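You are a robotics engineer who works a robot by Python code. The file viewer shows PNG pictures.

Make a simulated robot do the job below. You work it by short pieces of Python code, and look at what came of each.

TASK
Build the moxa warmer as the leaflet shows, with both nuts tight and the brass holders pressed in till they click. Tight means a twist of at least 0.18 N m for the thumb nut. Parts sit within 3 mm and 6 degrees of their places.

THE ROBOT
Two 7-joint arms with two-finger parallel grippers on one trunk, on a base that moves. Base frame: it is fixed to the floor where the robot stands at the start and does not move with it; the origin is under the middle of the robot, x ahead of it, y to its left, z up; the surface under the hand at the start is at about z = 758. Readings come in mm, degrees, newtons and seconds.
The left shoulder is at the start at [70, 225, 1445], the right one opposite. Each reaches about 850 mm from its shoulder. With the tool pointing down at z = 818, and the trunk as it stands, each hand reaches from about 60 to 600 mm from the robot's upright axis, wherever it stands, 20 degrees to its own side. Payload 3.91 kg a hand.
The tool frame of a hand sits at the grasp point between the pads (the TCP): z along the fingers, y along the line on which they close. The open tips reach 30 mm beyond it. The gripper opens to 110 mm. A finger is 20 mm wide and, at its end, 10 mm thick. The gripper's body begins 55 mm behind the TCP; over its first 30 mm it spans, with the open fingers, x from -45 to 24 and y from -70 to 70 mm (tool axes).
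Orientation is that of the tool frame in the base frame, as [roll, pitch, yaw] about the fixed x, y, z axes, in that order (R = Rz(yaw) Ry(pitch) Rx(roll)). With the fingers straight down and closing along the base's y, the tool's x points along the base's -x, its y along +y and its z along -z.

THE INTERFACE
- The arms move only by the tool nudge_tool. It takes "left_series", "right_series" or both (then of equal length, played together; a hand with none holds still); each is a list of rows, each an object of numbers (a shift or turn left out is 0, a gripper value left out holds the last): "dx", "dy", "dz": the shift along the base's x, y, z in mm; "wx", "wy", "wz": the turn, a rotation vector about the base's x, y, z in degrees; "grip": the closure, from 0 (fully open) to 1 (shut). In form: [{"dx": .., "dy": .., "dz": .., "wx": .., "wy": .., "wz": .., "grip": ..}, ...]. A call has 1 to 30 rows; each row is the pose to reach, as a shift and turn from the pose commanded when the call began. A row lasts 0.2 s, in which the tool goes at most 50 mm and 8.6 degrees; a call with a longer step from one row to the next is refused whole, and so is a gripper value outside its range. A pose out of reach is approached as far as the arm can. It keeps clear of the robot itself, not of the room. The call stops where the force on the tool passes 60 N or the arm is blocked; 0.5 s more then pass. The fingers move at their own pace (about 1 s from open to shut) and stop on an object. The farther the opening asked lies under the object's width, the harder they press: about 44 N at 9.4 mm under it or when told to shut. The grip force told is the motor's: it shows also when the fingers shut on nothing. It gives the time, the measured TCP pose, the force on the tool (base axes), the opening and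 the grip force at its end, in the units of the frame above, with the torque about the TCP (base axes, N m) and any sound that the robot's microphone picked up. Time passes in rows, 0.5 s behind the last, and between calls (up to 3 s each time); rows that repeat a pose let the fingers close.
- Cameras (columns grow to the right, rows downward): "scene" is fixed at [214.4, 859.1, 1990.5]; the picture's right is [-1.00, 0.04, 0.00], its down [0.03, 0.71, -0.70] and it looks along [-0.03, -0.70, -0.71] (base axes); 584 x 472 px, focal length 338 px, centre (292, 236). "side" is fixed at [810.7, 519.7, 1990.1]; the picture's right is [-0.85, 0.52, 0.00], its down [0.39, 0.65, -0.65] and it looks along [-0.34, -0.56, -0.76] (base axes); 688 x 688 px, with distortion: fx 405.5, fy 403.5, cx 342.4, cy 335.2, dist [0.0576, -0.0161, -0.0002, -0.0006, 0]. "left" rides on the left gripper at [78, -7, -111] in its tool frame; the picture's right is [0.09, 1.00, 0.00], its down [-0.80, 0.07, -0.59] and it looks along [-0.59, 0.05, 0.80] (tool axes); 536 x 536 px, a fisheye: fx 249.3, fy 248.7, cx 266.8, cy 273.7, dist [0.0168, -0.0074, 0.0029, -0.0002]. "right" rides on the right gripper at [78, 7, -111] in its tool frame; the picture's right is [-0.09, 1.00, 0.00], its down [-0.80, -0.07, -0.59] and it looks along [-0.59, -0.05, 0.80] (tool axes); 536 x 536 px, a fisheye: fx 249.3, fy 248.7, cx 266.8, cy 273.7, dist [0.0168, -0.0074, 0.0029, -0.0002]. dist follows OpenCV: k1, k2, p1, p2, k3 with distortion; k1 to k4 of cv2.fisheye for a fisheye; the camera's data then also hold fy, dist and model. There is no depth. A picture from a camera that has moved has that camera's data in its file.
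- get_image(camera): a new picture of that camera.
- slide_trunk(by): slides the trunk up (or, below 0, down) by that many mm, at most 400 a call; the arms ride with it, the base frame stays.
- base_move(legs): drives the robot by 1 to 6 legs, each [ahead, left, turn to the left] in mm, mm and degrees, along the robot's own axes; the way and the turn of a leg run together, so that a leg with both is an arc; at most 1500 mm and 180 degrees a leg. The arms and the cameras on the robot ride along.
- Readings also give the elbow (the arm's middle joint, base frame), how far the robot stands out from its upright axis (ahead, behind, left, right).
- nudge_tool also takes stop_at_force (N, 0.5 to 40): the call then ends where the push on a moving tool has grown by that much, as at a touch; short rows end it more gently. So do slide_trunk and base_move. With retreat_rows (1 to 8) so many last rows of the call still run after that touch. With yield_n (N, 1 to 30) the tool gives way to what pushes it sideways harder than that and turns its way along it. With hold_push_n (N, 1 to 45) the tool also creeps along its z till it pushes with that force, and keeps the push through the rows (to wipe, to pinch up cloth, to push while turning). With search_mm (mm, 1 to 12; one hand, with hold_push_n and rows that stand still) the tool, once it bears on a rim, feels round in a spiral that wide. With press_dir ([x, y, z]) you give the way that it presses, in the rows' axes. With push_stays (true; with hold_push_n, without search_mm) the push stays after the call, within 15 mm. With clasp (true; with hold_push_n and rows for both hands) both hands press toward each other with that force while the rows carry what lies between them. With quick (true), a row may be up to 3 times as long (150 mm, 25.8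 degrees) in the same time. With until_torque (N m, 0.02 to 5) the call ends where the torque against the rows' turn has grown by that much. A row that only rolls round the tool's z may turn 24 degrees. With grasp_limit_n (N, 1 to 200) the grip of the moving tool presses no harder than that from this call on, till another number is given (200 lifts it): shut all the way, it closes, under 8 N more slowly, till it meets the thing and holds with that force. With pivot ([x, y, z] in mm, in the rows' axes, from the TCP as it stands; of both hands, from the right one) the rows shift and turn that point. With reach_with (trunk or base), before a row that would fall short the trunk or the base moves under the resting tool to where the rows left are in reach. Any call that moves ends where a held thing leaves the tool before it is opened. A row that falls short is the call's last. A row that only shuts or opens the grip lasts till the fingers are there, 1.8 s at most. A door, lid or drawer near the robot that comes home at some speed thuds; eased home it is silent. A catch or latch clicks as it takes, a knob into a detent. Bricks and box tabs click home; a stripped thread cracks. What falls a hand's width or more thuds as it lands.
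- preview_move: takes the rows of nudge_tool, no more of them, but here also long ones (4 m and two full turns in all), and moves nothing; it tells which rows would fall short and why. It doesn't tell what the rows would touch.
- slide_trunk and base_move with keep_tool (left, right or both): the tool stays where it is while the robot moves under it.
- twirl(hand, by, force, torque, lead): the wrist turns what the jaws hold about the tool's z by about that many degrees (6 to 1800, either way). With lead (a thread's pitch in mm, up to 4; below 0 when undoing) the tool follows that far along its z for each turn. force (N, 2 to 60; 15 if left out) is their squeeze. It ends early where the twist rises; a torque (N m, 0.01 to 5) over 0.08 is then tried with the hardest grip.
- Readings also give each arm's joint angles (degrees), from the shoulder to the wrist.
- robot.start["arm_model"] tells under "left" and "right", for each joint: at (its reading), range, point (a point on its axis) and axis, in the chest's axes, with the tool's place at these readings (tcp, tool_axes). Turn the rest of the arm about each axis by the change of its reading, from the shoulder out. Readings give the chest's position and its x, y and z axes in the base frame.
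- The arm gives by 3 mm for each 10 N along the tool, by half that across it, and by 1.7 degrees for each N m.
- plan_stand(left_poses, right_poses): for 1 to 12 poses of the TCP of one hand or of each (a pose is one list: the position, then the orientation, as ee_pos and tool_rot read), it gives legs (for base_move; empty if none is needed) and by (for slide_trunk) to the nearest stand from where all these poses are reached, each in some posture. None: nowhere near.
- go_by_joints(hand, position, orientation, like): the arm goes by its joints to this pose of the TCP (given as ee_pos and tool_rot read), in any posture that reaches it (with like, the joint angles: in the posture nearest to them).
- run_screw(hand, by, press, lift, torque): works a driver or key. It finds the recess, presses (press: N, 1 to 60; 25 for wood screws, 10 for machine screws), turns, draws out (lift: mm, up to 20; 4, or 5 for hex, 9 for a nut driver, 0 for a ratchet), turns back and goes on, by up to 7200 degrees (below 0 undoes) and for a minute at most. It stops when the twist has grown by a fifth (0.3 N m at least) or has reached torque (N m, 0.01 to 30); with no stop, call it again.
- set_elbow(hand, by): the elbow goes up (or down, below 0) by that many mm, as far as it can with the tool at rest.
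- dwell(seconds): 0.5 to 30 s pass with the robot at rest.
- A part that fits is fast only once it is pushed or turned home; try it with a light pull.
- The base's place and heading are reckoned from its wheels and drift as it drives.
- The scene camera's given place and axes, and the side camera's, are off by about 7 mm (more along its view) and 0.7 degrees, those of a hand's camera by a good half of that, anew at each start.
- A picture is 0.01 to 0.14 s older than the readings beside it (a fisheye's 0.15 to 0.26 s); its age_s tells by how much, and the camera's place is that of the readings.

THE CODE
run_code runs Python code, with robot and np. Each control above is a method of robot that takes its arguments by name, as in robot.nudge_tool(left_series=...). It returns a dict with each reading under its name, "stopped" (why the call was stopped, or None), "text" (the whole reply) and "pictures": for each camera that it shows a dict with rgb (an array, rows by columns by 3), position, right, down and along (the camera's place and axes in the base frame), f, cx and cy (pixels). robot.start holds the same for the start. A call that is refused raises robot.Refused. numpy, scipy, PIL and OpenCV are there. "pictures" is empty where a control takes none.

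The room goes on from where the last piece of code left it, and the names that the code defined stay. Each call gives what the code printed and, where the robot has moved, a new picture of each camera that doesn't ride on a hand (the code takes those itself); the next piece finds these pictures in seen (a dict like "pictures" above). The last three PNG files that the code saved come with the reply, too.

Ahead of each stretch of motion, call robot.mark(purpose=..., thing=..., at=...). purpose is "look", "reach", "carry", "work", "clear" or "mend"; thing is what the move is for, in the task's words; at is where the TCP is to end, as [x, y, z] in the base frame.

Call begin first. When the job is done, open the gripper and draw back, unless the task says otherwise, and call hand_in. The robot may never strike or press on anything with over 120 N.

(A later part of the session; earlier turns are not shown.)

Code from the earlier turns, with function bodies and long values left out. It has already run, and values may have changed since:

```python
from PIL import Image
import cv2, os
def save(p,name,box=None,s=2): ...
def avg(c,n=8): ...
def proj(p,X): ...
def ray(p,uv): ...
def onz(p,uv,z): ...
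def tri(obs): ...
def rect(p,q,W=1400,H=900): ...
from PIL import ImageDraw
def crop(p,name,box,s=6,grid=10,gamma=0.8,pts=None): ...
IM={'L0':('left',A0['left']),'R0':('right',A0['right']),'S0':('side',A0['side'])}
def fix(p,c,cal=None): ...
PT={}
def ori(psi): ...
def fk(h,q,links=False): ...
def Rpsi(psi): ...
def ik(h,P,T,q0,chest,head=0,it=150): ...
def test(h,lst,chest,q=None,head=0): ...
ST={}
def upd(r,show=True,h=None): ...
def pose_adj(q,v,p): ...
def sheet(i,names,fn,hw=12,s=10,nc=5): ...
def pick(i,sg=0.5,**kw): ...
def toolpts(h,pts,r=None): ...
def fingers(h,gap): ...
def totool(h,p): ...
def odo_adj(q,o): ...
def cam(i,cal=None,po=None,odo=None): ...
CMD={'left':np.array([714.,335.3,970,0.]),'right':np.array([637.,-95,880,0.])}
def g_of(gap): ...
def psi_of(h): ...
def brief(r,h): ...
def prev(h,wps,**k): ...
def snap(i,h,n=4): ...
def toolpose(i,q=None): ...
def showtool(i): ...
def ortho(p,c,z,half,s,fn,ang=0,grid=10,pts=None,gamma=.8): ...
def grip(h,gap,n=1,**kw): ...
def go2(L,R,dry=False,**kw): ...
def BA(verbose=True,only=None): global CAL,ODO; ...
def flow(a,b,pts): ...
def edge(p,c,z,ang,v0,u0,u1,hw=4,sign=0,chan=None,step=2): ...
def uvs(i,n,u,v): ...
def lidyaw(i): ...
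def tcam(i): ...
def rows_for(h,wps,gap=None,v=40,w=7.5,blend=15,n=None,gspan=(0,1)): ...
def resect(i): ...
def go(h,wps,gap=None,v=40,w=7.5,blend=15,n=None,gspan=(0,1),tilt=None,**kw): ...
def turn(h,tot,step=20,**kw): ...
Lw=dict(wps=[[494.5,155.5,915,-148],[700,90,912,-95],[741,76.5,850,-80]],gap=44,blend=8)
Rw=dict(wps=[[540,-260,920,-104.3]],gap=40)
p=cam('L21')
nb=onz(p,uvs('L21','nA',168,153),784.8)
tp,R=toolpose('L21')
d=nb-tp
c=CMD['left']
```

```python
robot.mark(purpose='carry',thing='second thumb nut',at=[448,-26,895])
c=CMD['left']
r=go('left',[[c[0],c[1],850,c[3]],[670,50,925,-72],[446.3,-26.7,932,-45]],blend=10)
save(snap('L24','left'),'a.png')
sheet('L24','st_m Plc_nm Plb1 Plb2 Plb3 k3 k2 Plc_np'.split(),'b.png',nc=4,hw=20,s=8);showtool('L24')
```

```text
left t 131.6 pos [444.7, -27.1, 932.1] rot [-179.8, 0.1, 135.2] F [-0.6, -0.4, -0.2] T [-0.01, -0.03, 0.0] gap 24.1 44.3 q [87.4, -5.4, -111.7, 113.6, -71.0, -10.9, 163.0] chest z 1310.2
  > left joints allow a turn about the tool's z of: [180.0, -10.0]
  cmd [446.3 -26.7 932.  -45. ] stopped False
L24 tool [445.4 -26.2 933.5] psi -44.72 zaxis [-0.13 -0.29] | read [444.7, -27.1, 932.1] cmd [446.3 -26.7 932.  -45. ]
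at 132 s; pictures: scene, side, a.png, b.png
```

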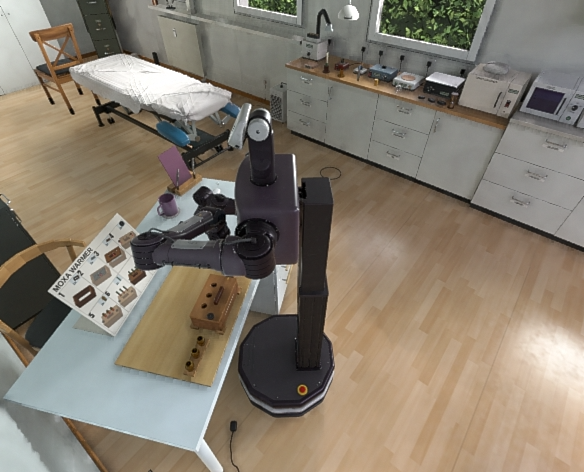

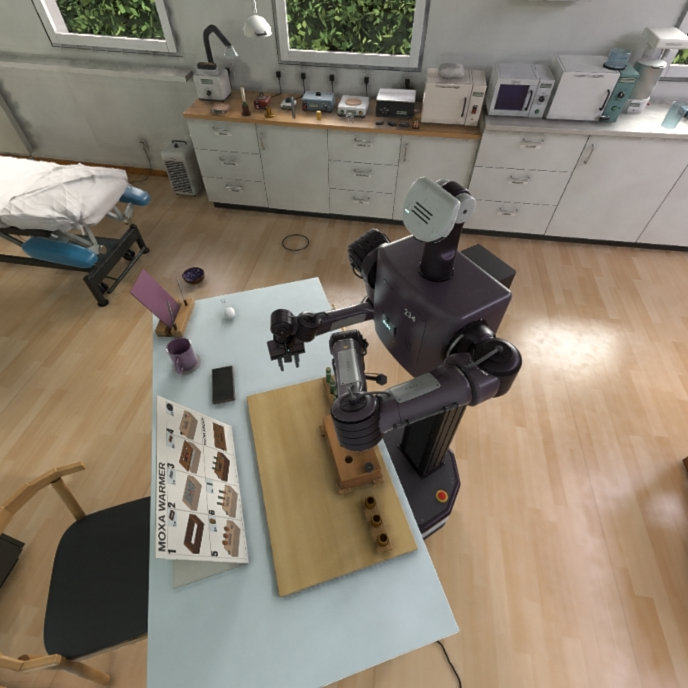

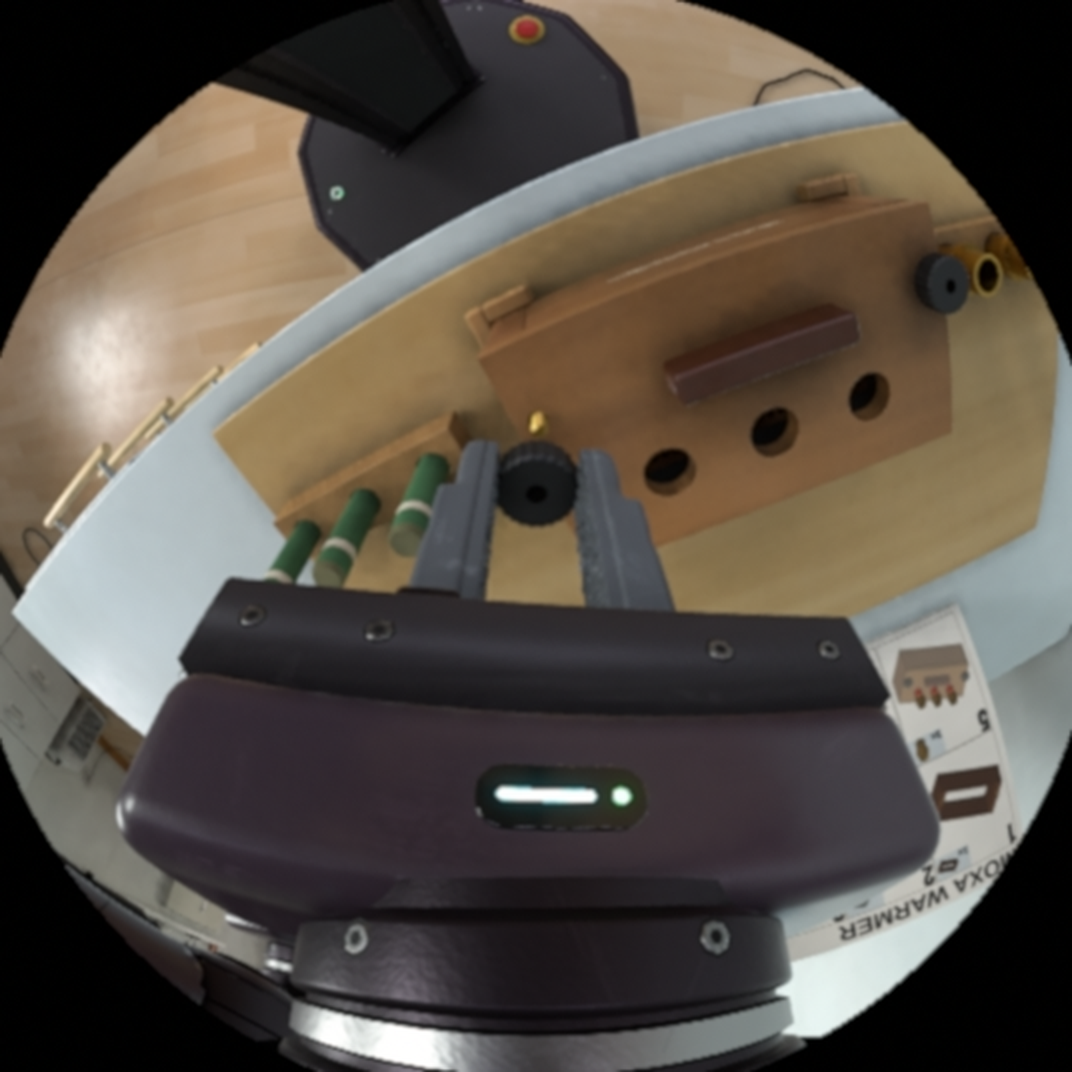

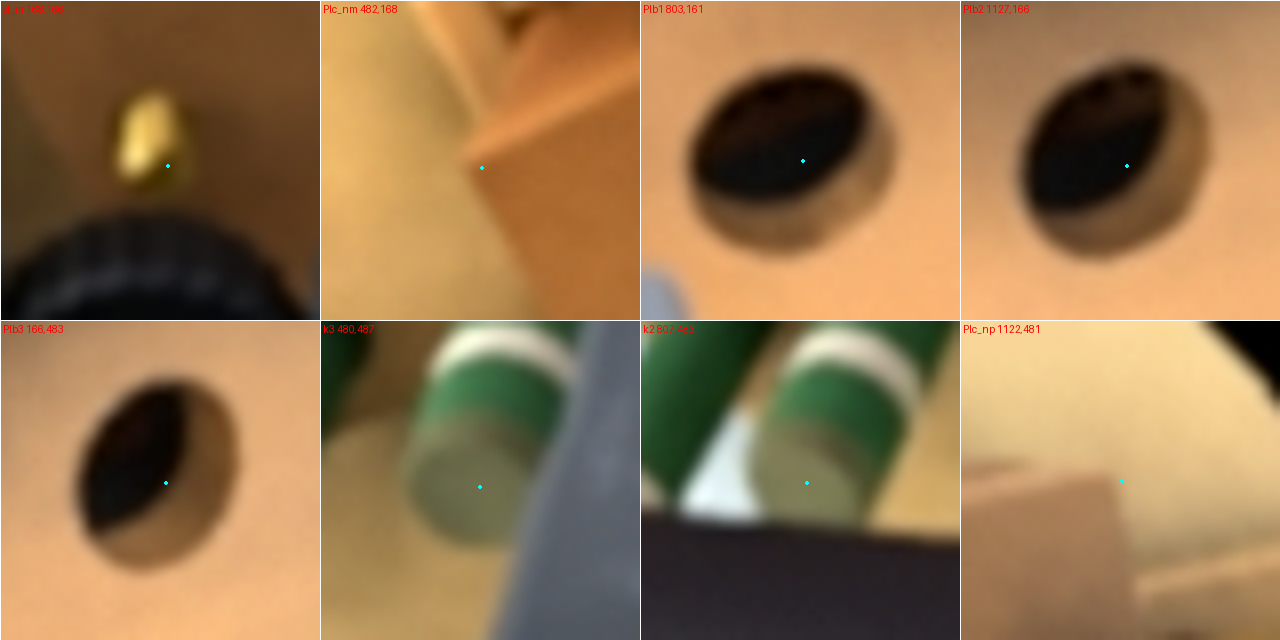

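```python
pick('L24',st_m=(156,167),Plc_nm=(465,163),Plb1=(793,160),Plb2=(1117,160),Plb3=(158,475),k3=(477,492),Plc_np=(1114,475))
t=resect('L24')
for z in (864,866.6,869): print(z,onz(cam('L24'),(474.8,142.8),z))
tgt=PT['st_m'][:2]-1.6*np.array([.707,-.707]);d=tgt-t[:2];print(tgt,d)
c=CMD['left']+[d[0],d[1],0,0];c[2]=903
r=go('left',[c],v=15,tilt=(.2,0))
snap('L25','left')
sheet('L25','Plc_fp Plc_nm Plb1 Plb2 Plb3 k3 k2 Plc_np'.split(),'b.png',nc=4,hw=20,s=8);showtool('L25')
```

```text
resect [ 0.62  0.82 -0.15  0.05 -0.1  -0.16] {'st_m': [0.0, -0.2], 'Plc_nm': [0.5, 0.6], 'Plb1': [0.1, -0.2], 'Plb2': [0.1, 0.3], 'Plb3': [0.0, 0.3], 'k3': [-0.7, -0.4], 'Plc_np': [-0.2, -0.3]}
L24 tool [446.  -25.4 933.4] psi -44.88 zaxis [-0.04 -0.24] | read [444.7, -27.1, 932.1] cmd [446.3 -26.7 932.  -45. ]
864 [497.3  159.39 864.  ]
866.6 [495.72 157.41 866.6 ]
869 [494.26 155.59 869.  ]
[447.85 -25.66] [ 1.81 -0.21]
left t 133.0 pos [447.9, -27.6, 903.2] rot [-179.8, 0.0, 135.2] F [-0.1, 0.7, 0.2] T [0.0, 0.02, -0.03] gap 24.1 43.6 q [84.3, -6.0, -115.3, 109.9, -68.2, -13.7, 159.7] chest z 1310.3
  > left joints allow a turn about the tool's z of: [150.0, -20.0]
  cmd [448.11 -26.91 903.   -45.  ] stopped False
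L25 tool [448.7 -26.8 902.2] psi -44.84 zaxis [-0.01 -0.13] | read [447.9, -27.6, 903.2] cmd [448.11 -26.91 903.   -45.  ]
at 133 s; pictures: scene, side, b.png
```

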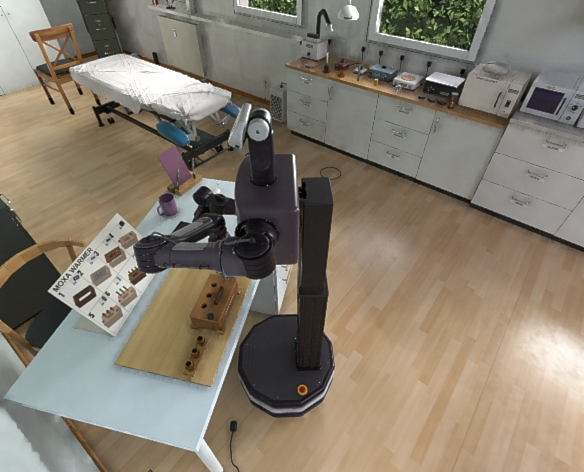

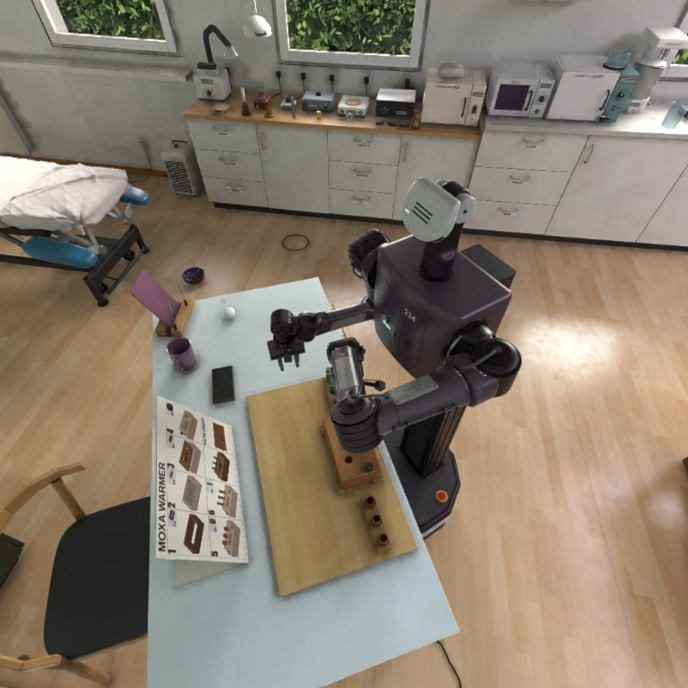

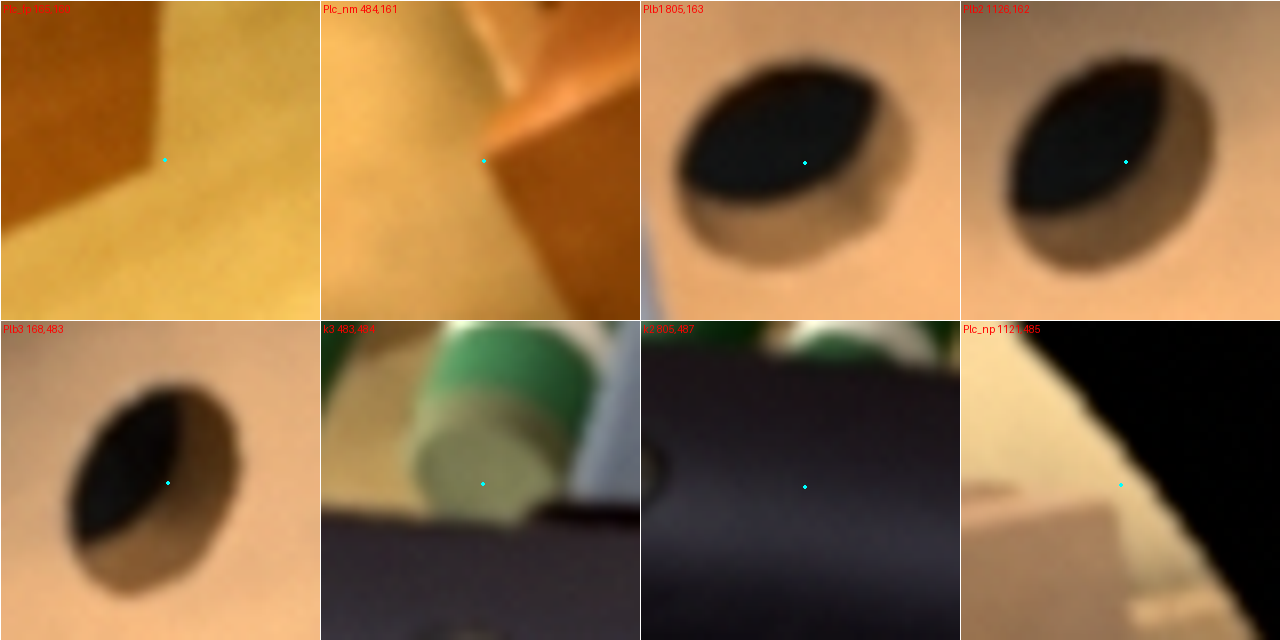

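```python
pick('L25',Plc_fp=(154,169),Plc_nm=(481,158),Plb1=(795,165),Plb2=(1111,165),Plb3=(154,490),k3=(484,481),Plc_np=(1113,498))
t=resect('L25');d=tgt-t[:2];print(d)
assert np.hypot(*d)<2.2
c=CMD['left']+[d[0],d[1],0,0]
r=go('left',[c+[0,0,-2,0],c+[0,0,-15,0]],v=2,blend=0,stop_at_force=4)
print(robot.preview_move(left_series=[dict(wz=-15.*k) for k in range(1,21)])['text'])
snap('L26','left')
sheet('L26','Plc_fp Plc_nm Plb1 Plb2 Plb3 k3 k2 Plc_np'.split(),'b.png',nc=4,hw=20,s=8);showtool('L26')
```

```text
resect [-0.45  0.55  1.18 -0.02 -0.01  0.26] {'Plc_fp': [-0.2, -0.2], 'Plc_nm': [0.2, 0.6], 'Plb1': [-0.0, -0.1], 'Plb2': [0.4, 0.1], 'Plb3': [0.2, -0.0], 'k3': [-0.5, -0.3], 'Plc_np': [-0.1, -0.1]}
L25 tool [448.5 -26.  903.4] psi -44.57 zaxis [ 0.   -0.16] | read [447.9, -27.6, 903.2] cmd [448.11 -26.91 903.   -45.  ]
[-0.63  0.39]
left t 135.4 pos [447.0, -26.8, 890.8] rot [-179.7, 0.1, 135.2] F [-0.2, -0.6, -1.2] T [-0.04, 0.0, 0.02] gap 24.0 44.0 q [82.8, -6.1, -116.9, 108.7, -66.9, -15.2, 158.6] chest z 1310.2
  > left joints allow a turn about the tool's z of: [140.0, -20.0]
  > stopped in row 10 (left hand): the force on the tool changed by as much as was asked; the commanded pose now lies on the row's line, as far along as the tool got
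  cmd [447.48 -26.53 890.8  -45.  ] stopped True
every row is in reach
L26 tool [448.6 -26.6 891.3] psi -44.91 zaxis [-0.03 -0.33] | read [447.0, -26.8, 890.8] cmd [447.48 -26.53 890.8  -45.  ]
at 135 s; pictures: scene, side, b.png
```

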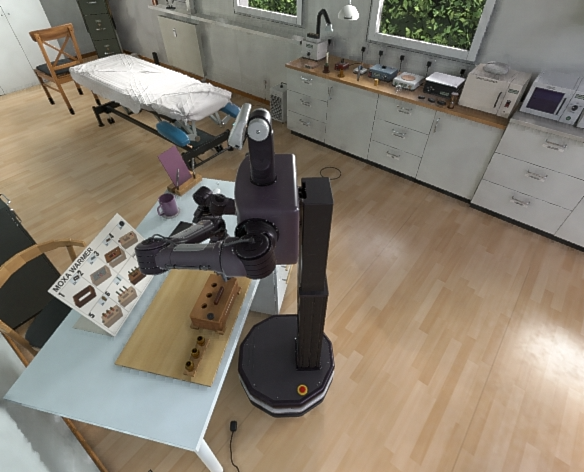

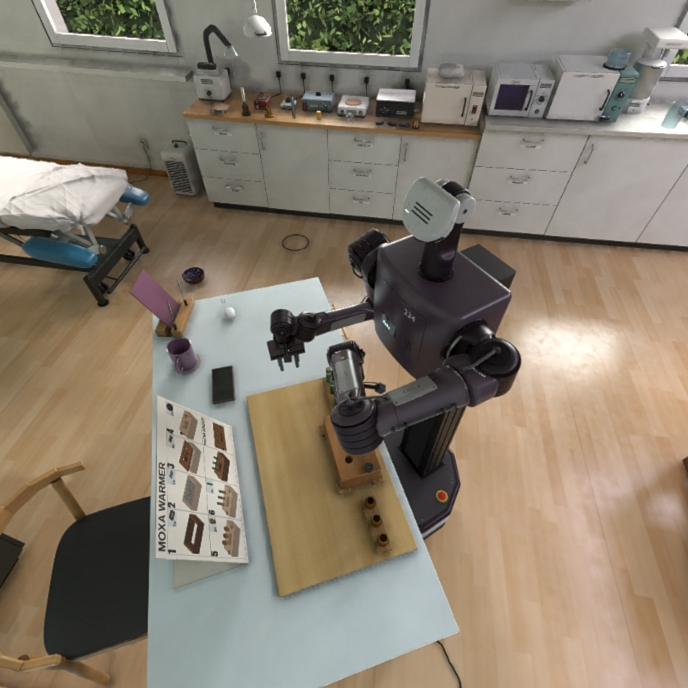

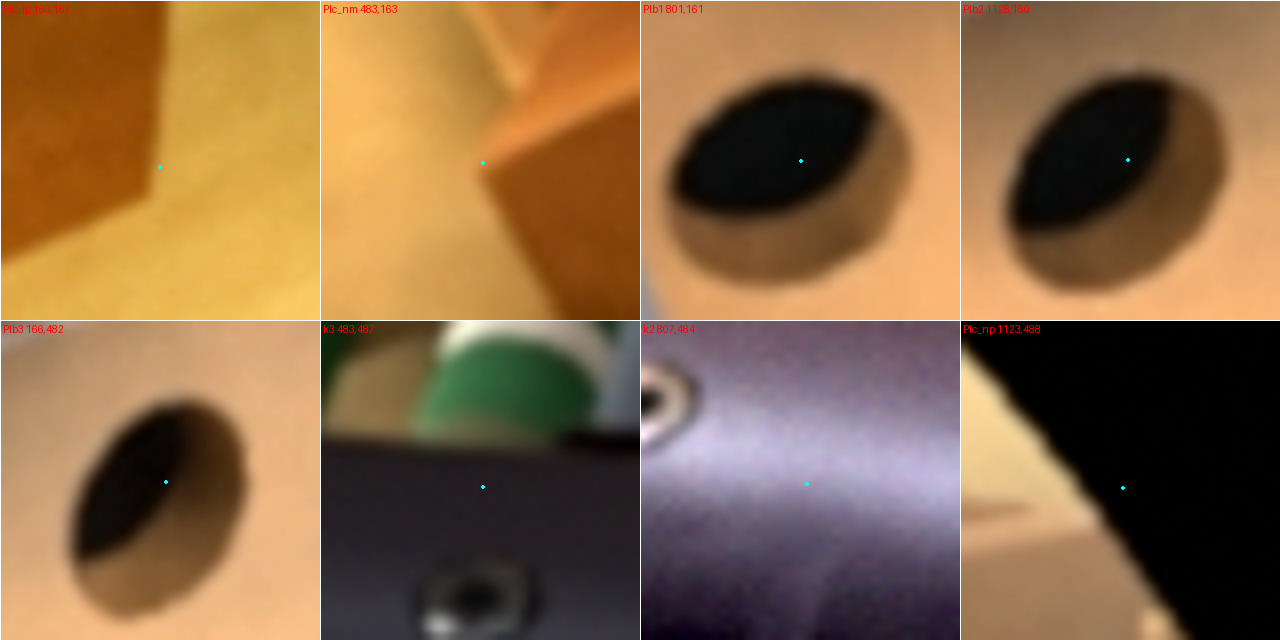

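```python
robot.mark(purpose='work',thing='second thumb nut',at=[448,-26,886])
r=turn('left',-135,step=15,hold_push_n=5,until_torque=0.15,pivot=[0.8,-0.8,0])
if not r['stopped']:
    r=upd(robot.twirl(hand='left',by=1800,force=15,torque=0.27,lead=1.0),False);brief(r,'left')
snap('L27','left');save(IM['L27'][1],'a.png')
```

```text
left t 137.8 pos [448.6, -27.7, 890.1] rot [-179.7, 0.2, 0.0] F [0.2, -3.6, 3.9] T [-0.02, -0.03, 0.05] gap 24.0 44.5 q [99.4, -17.0, -128.1, 110.3, -48.6, -4.3, 32.6] chest z 1311.9
  > left joints allow a turn about the tool's z of: [20.0, -150.0]
left t 194.9 pos [447.4, -28.6, 887.7] rot [-179.0, 0.1, -1.2] F [0.3, -0.7, 0.0] T [-0.02, 0.0, -0.02] gap 38.6 0.1 q [73.9, -3.2, -110.1, 105.8, -76.7, -20.4, 18.4] chest z 1309.7
  > left_mean force: [-0.69, -0.64, -0.91]
  > right_mean force: [-0.15, -0.19, -0.12]
  > fingers rolled: 840.0
  > strokes: 10
at 195 s; pictures: scene, side, a.png
```

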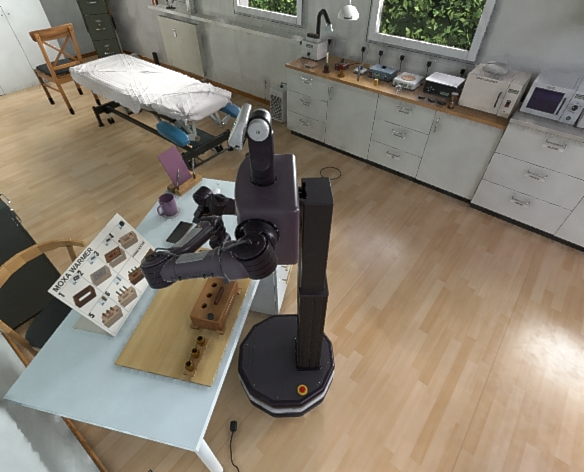

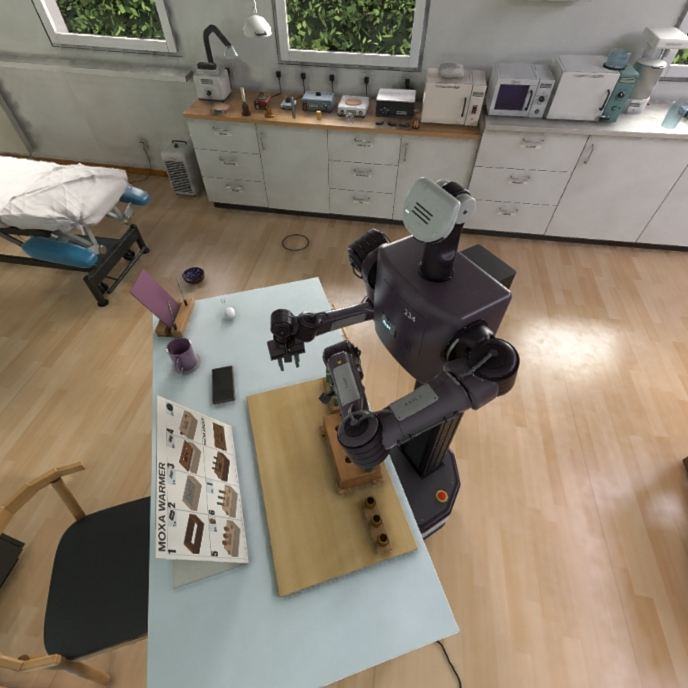

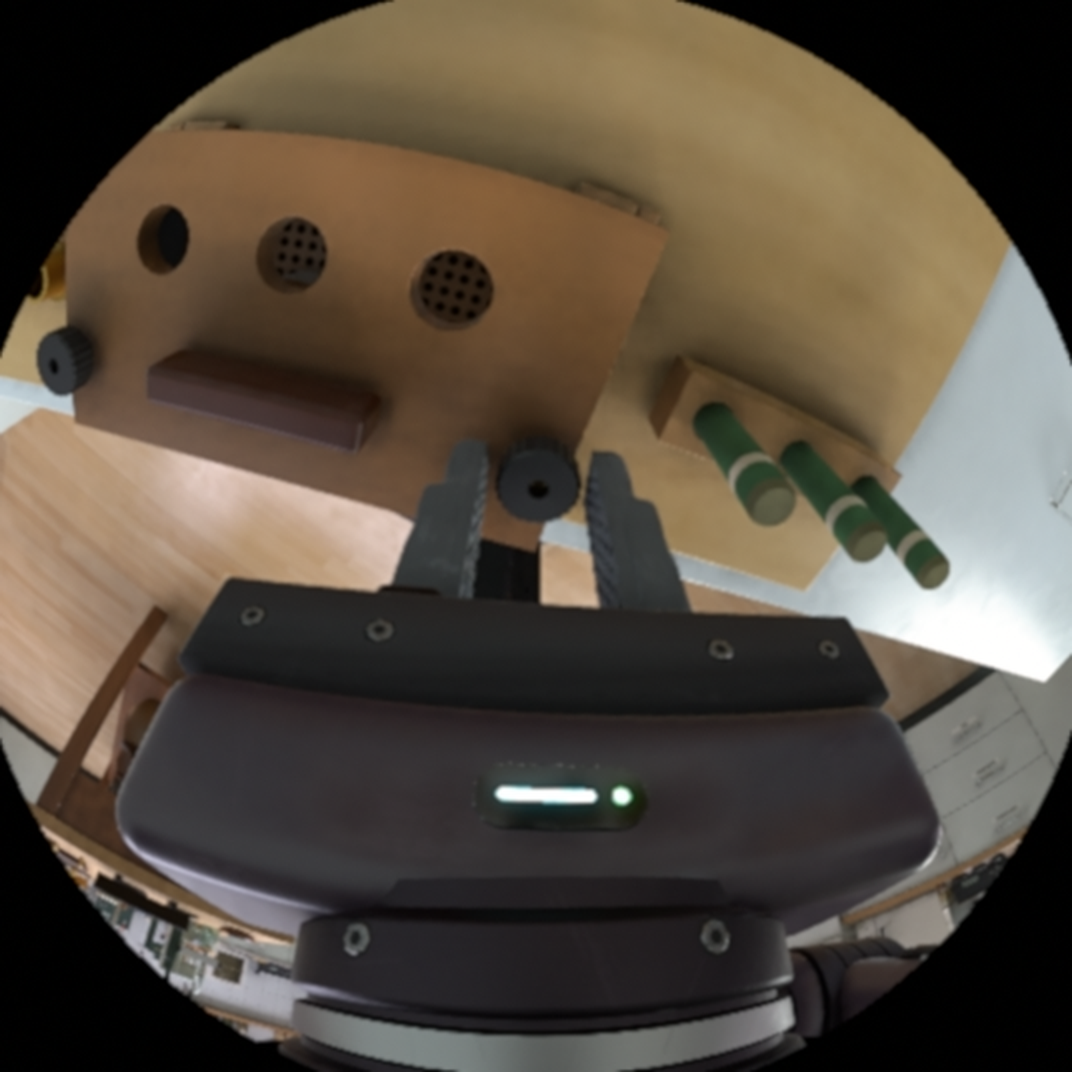

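```python
print(r['text'][-600:])
r=upd(robot.twirl(hand='left',by=1200,force=15,torque=0.27,lead=1.0),False);brief(r,'left')
snap('L28','left');save(IM['L28'][1],'a.png')
```

```text
-260.9, 922.0]
right_tool_rot: [-179.7, 0.0, 75.8]
right_wrist_force: [-0.7, -0.4, 0.2]
right_mean force: [-0.15, -0.19, -0.12]
right_wrist_torque: [-0.01, 0.02, 0.0]
right_finger_gap: 40.6
right_finger_force: 0.2
right_joint angles: [-20.7, 7.1, 3.8, 127.3, 25.9, -109.0, 78.3]
right_elbow: [196.0, -232.0, 1023.2]
trunk travel left (down, up): [-806.0, 134.0]
robot x, y, heading: [210.7, 32.1, -0.3]
stands out: [431.0, 265.0, 282.0, 341.0]
chest position: [215.8, 29.6, 1309.7]
chest axes: [[1.0, -0.0008, -0.0026], [0.0008, 1.0, 0.0011], [0.0026, -0.0011, 1.0]]
fingers rolled: 840.0
strokes: 10
left t 223.0 pos [447.7, -27.3, 885.7] rot [-179.9, 0.9, -83.8] F [-0.7, 0.2, -0.6] T [0.0, -0.01, 0.02] gap 36.9 0.2 q [75.9, -4.3, -112.1, 105.9, -74.4, -19.0, -63.5] chest z 1310.1
  > left_mean force: [0.02, -0.15, 0.21]
  > right_mean force: [-0.23, 0.01, -0.09]
  > fingers rolled: 481.0
  > strokes: 5
  > stopped: the twist at the wrist rose to the torque asked for
at 223 s; pictures: scene, side, a.png
```

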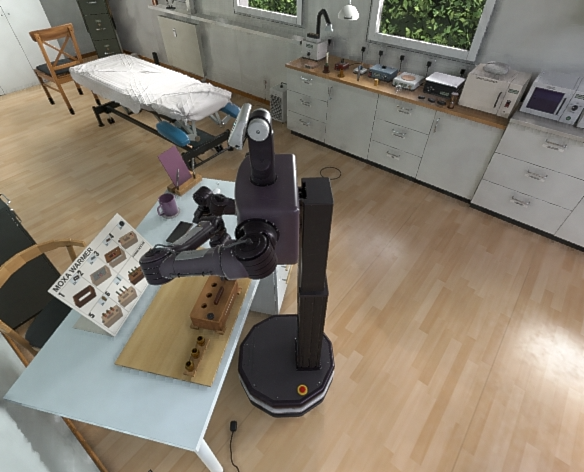

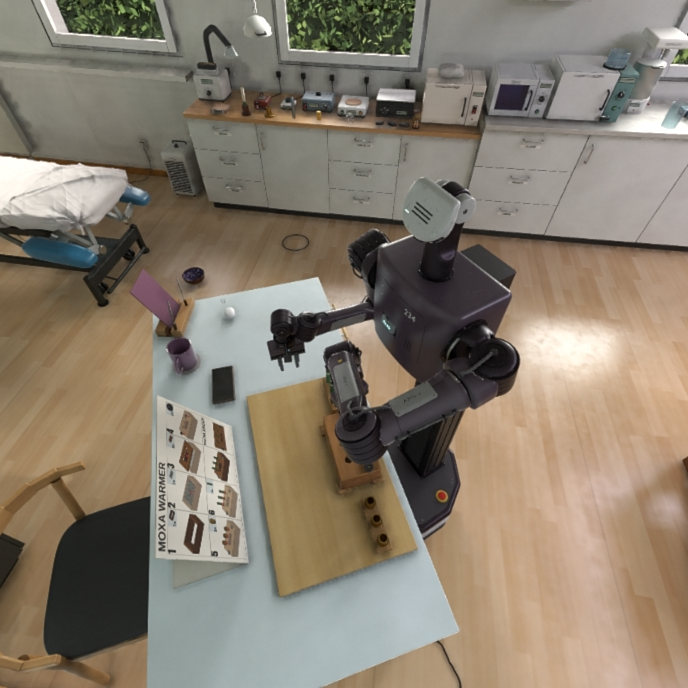

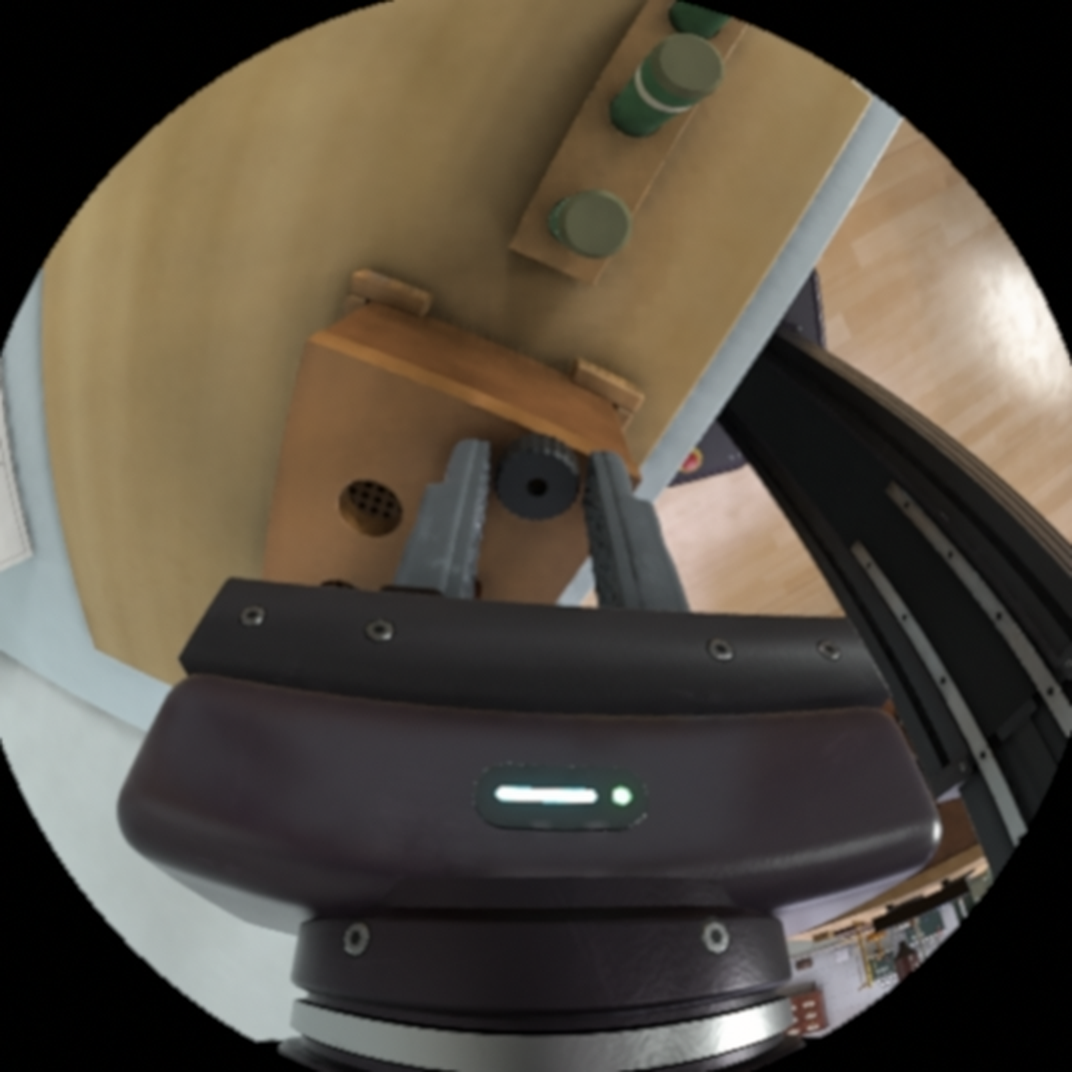

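```python
def circ(c,r,z,n=48):
    a=np.linspace(0,2*np.pi,n);return np.stack([c[0]+r*np.cos(a),c[1]+r*np.sin(a),np.full(n,z)],1)
def elev(p,c,z0,z1,hw,s,fn,gamma=.6):
    d=np.array([c[0],c[1],0])-p['position'];d[2]=0;d/=np.linalg.norm(d);e=np.array([d[1],-d[0],0])
    U,Z=np.meshgrid(np.arange(-hw*s,hw*s+1)/s,np.arange(z1*s,z0*s-1,-1)/s)
    X=np.array([c[0],c[1],0])+U[...,None]*e+Z[...,None]*np.array([0,0,1.])
    uv=proj(p,X).astype(np.float32);im=cv2.remap(p['rgb'],uv[...,0],uv[...,1],cv2.INTER_CUBIC)
    im=Image.fromarray((255*(im/255.)**gamma).astype(np.uint8));dr=ImageDraw.Draw(im)
    for z in range(int(z0),int(z1),5): dr.text((0,(z1-z)*s-5),str(z),fill=(255,0,0));dr.point((hw*s,(z1-z)*s),fill=(0,255,255))
    if fn: im.save(fn)
    return im
cs=lambda c:[circ(c,12.8,819),circ(c,9.7,819),circ(c,16,801),circ(c,12,784)]
crop(cam('L17'),'a.png',(315,165,470,240),8,gamma=.6,grid=50)
crop(cam('L17'),'b.png',(315,165,470,240),8,gamma=.6,grid=50,pts=cs(PT['h1'])+cs(PT['h2'])+cs(PT['h3']))
im=Image.fromarray(IM['L21'][1]['rgb']).crop((410,195,530,365)).rotate(150,expand=True,resample=Image.BICUBIC);im.resize((im.width*6,im.height*6),Image.LANCZOS).save('c.png')
```

```text
at 223 s; pictures: a.png, b.png, c.png
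```

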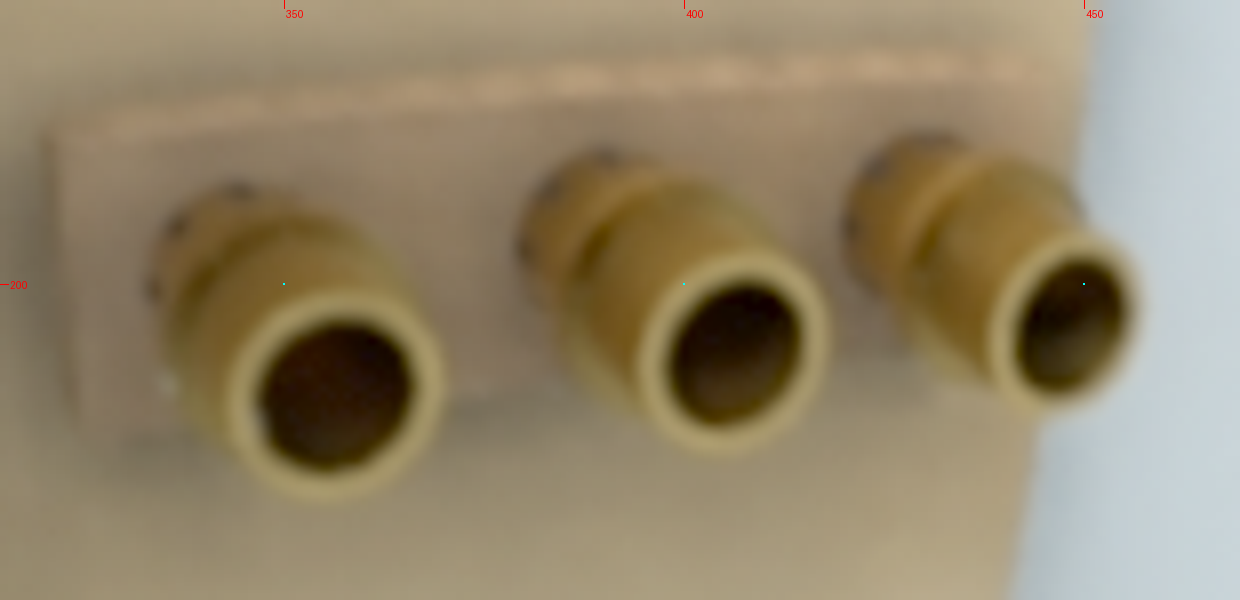

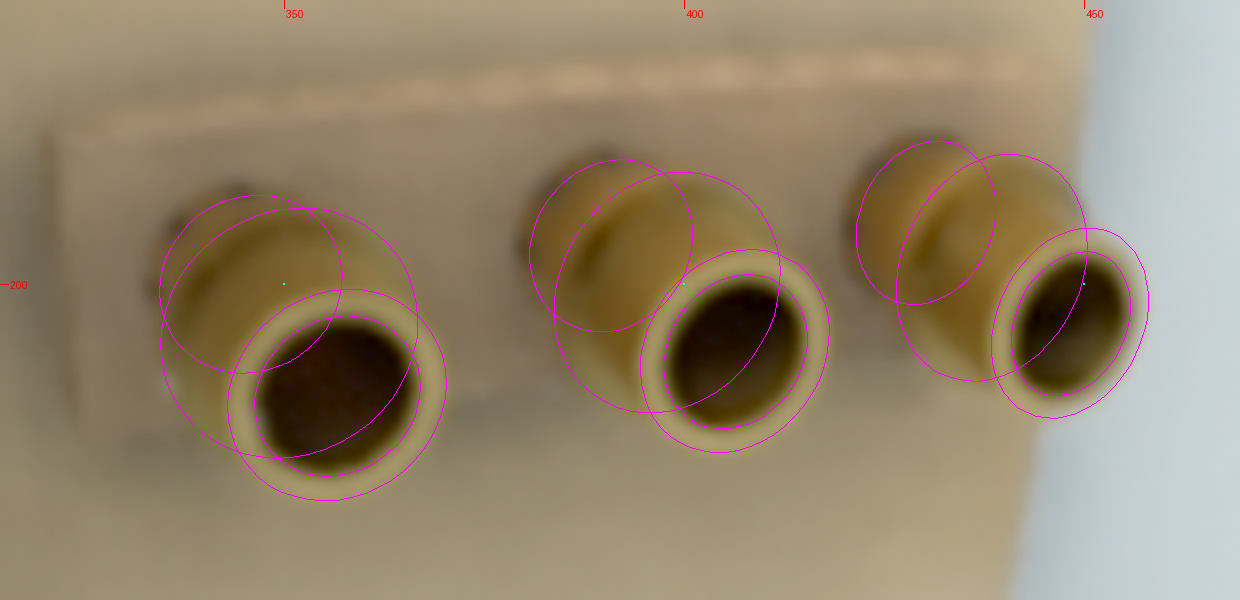

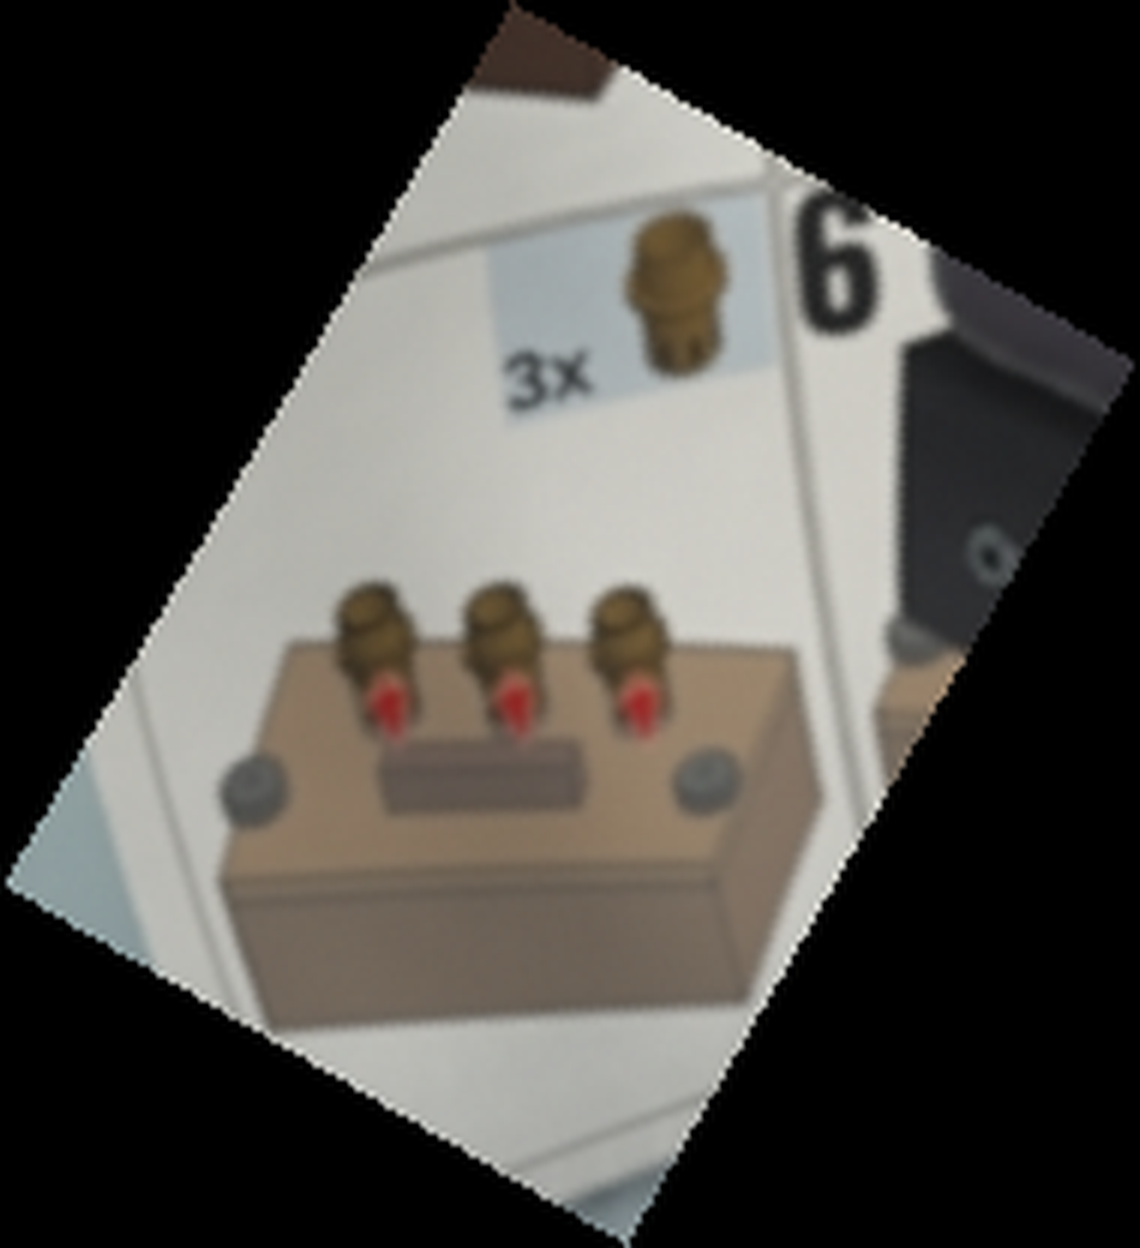

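```python
CMD['left']=np.array([447.7,-27.3,885.7,-263.8])
robot.mark(purpose='reach',thing='first brass holder',at=[534,224,836])
r=go('left',[[447.7,-27.3,922,-265],[533,223.5,922,-284.3],[533,223.5,868,-284.3]],gap=42,blend=9,tilt=(-.8,0),gspan=(.15,1))
save(snap('L29','left'),'a.png')
PT['N_p']=np.array([496.1,156.6,866.8]);PT['N_m']=np.array([449,-26.8,866.8])
sheet('L29','h1 h2 h3 Plb3 Plc_np Plc_fp N_p mat_np'.split(),'b.png',nc=4,hw=26,s=6);showtool('L29')
```

```text
left t 226.4 pos [533.9, 222.3, 867.6] rot [-179.9, 0.0, -104.2] F [-0.2, -0.1, 0.1] T [0.04, 0.0, -0.01] gap 42.0 0.1 q [85.6, 47.2, -125.7, 119.4, -56.0, -20.9, -127.4] chest z 1313.0
  > left joints allow a turn about the tool's z of: [50.0, -310.0]
  cmd [ 533.   223.5  868.  -284.3] stopped False
L29 tool [535.1 222.3 866.9] psi 75.92 zaxis [0.09 0.1 ] | read [533.9, 222.3, 867.6] cmd [ 533.   223.5  868.  -284.3]
at 226 s; pictures: scene, side, a.png, b.png
```

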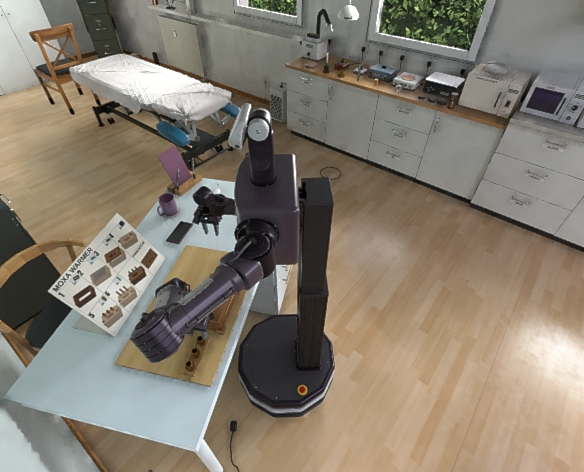

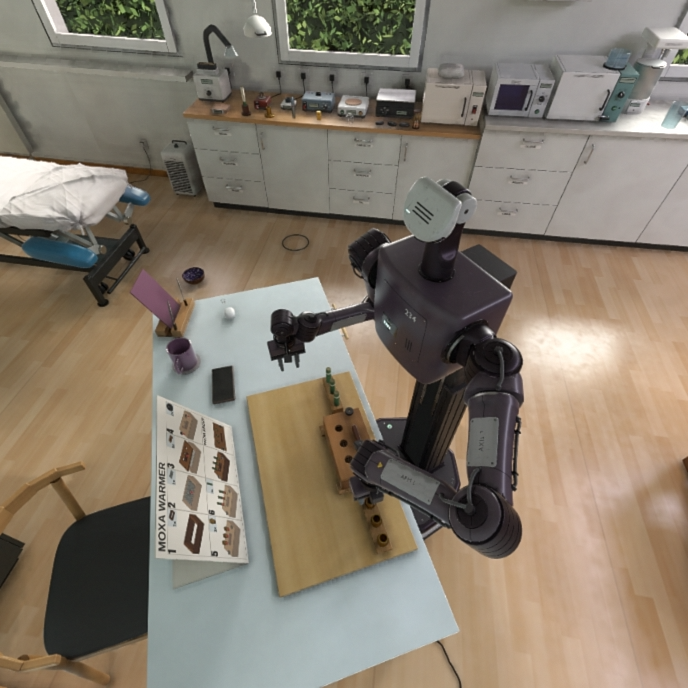

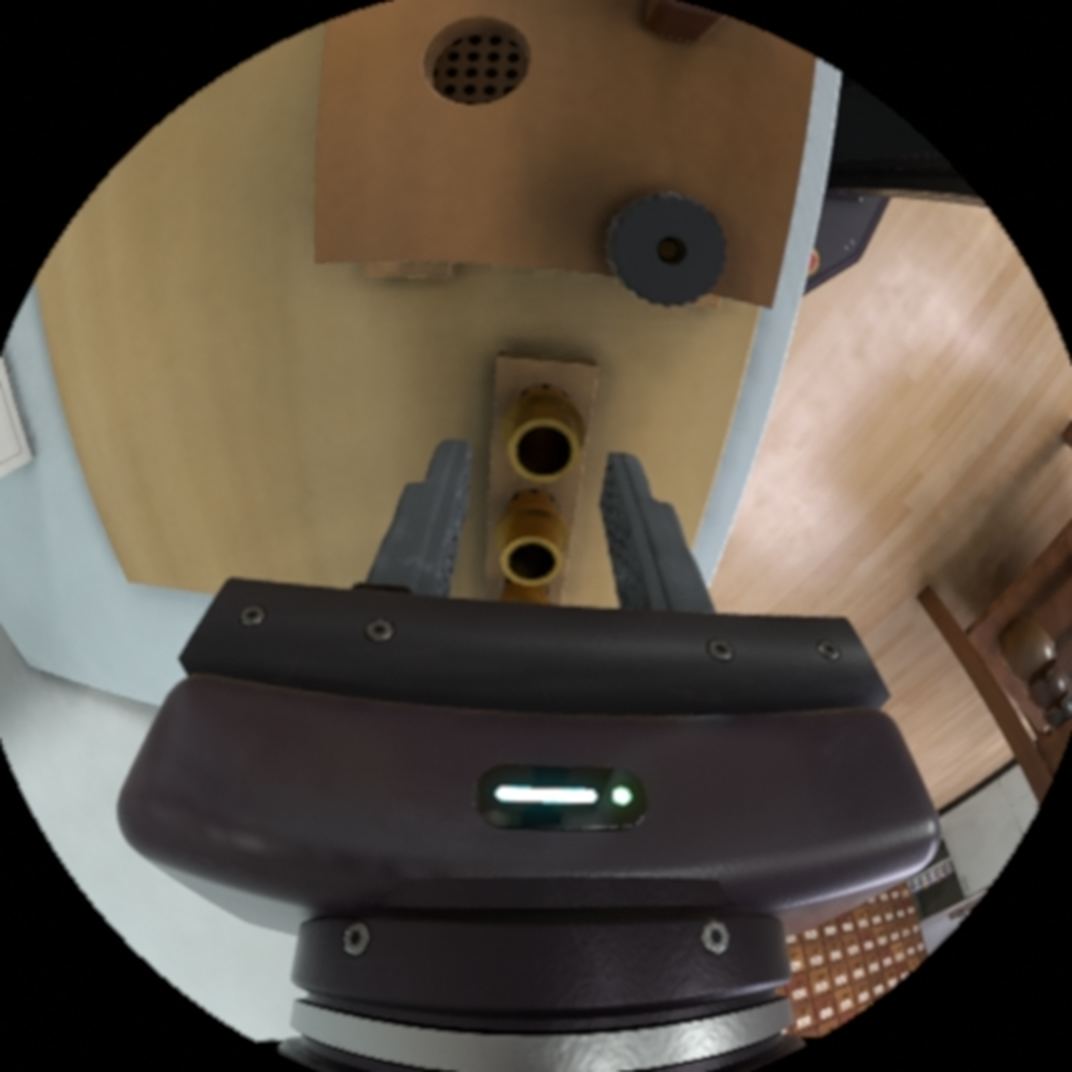

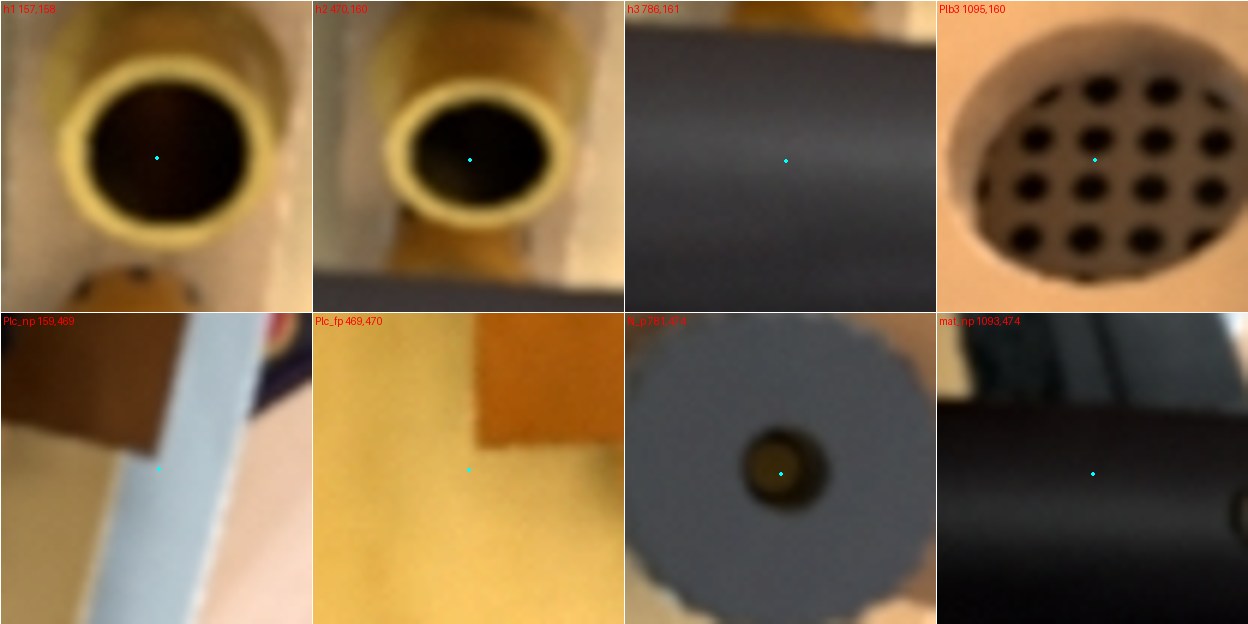

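```python
p=cam('L29');hb=onz(p,uvs('L29','h1',167,152),819);tp,R=toolpose('L29');d=hb-tp;print(hb,d)
c=CMD['left']+[d[0],d[1],0,0];HOFF=c[:2]-PT['h1'][:2];print(HOFF)
r=go('left',[[c[0],c[1],856,c[3]],[c[0],c[1],836.5,c[3]]],v=16,blend=3)
snap('L30','left');showtool('L30')
ortho(tcam('L30'),(0,0),819-toolpose('L30')[0][2],(30,30),12,'a.png',grid=5,gamma=.6)
grip('left',0)
snap('L31','left');showtool('L31')
ortho(tcam('L31'),(0,0),819-toolpose('L31')[0][2],(30,30),12,'b.png',grid=5,gamma=.6)
```

```text
[532.8  223.38 819.  ] [ -2.33   1.07 -47.85]
[-3.4   0.65]
left t 227.6 pos [531.3, 223.2, 837.1] rot [-179.9, 0.1, -104.2] F [-0.6, 0.1, 0.1] T [0.03, -0.02, 0.02] gap 42.0 0.1 q [79.2, 46.9, -123.8, 115.2, -53.6, -23.7, -131.3] chest z 1311.2
  > left joints allow a turn about the tool's z of: [50.0, -310.0]
  cmd [ 530.67  224.57  836.5  -284.3 ] stopped False
L30 tool [533.2 224.1 837.2] psi 75.81 zaxis [0.23 0.01] | read [531.3, 223.2, 837.1] cmd [ 530.67  224.57  836.5  -284.3 ]
left t 229.4 pos [531.1, 223.3, 837.0] rot [-179.7, -0.2, -104.1] F [-0.5, -0.9, 1.6] T [-0.07, -0.01, 0.01] gap 23.7 43.3 q [79.1, 47.2, -123.9, 115.4, -53.2, -23.9, -131.7] chest z 1310.7
  > left_mean force: [0.1, -0.04, 0.62]
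  > right_mean force: [-0.06, 0.15, 0.06]
  > left joints allow a turn about the tool's z of: [50.0, -320.0]
L31 tool [532.1 223.7 836.7] psi 75.86 zaxis [ 0.33 -0.11] | read [531.1, 223.3, 837.0] cmd [ 530.67  224.57  836.5  -284.3 ]
at 229 s; pictures: scene, side, a.png, b.png
```

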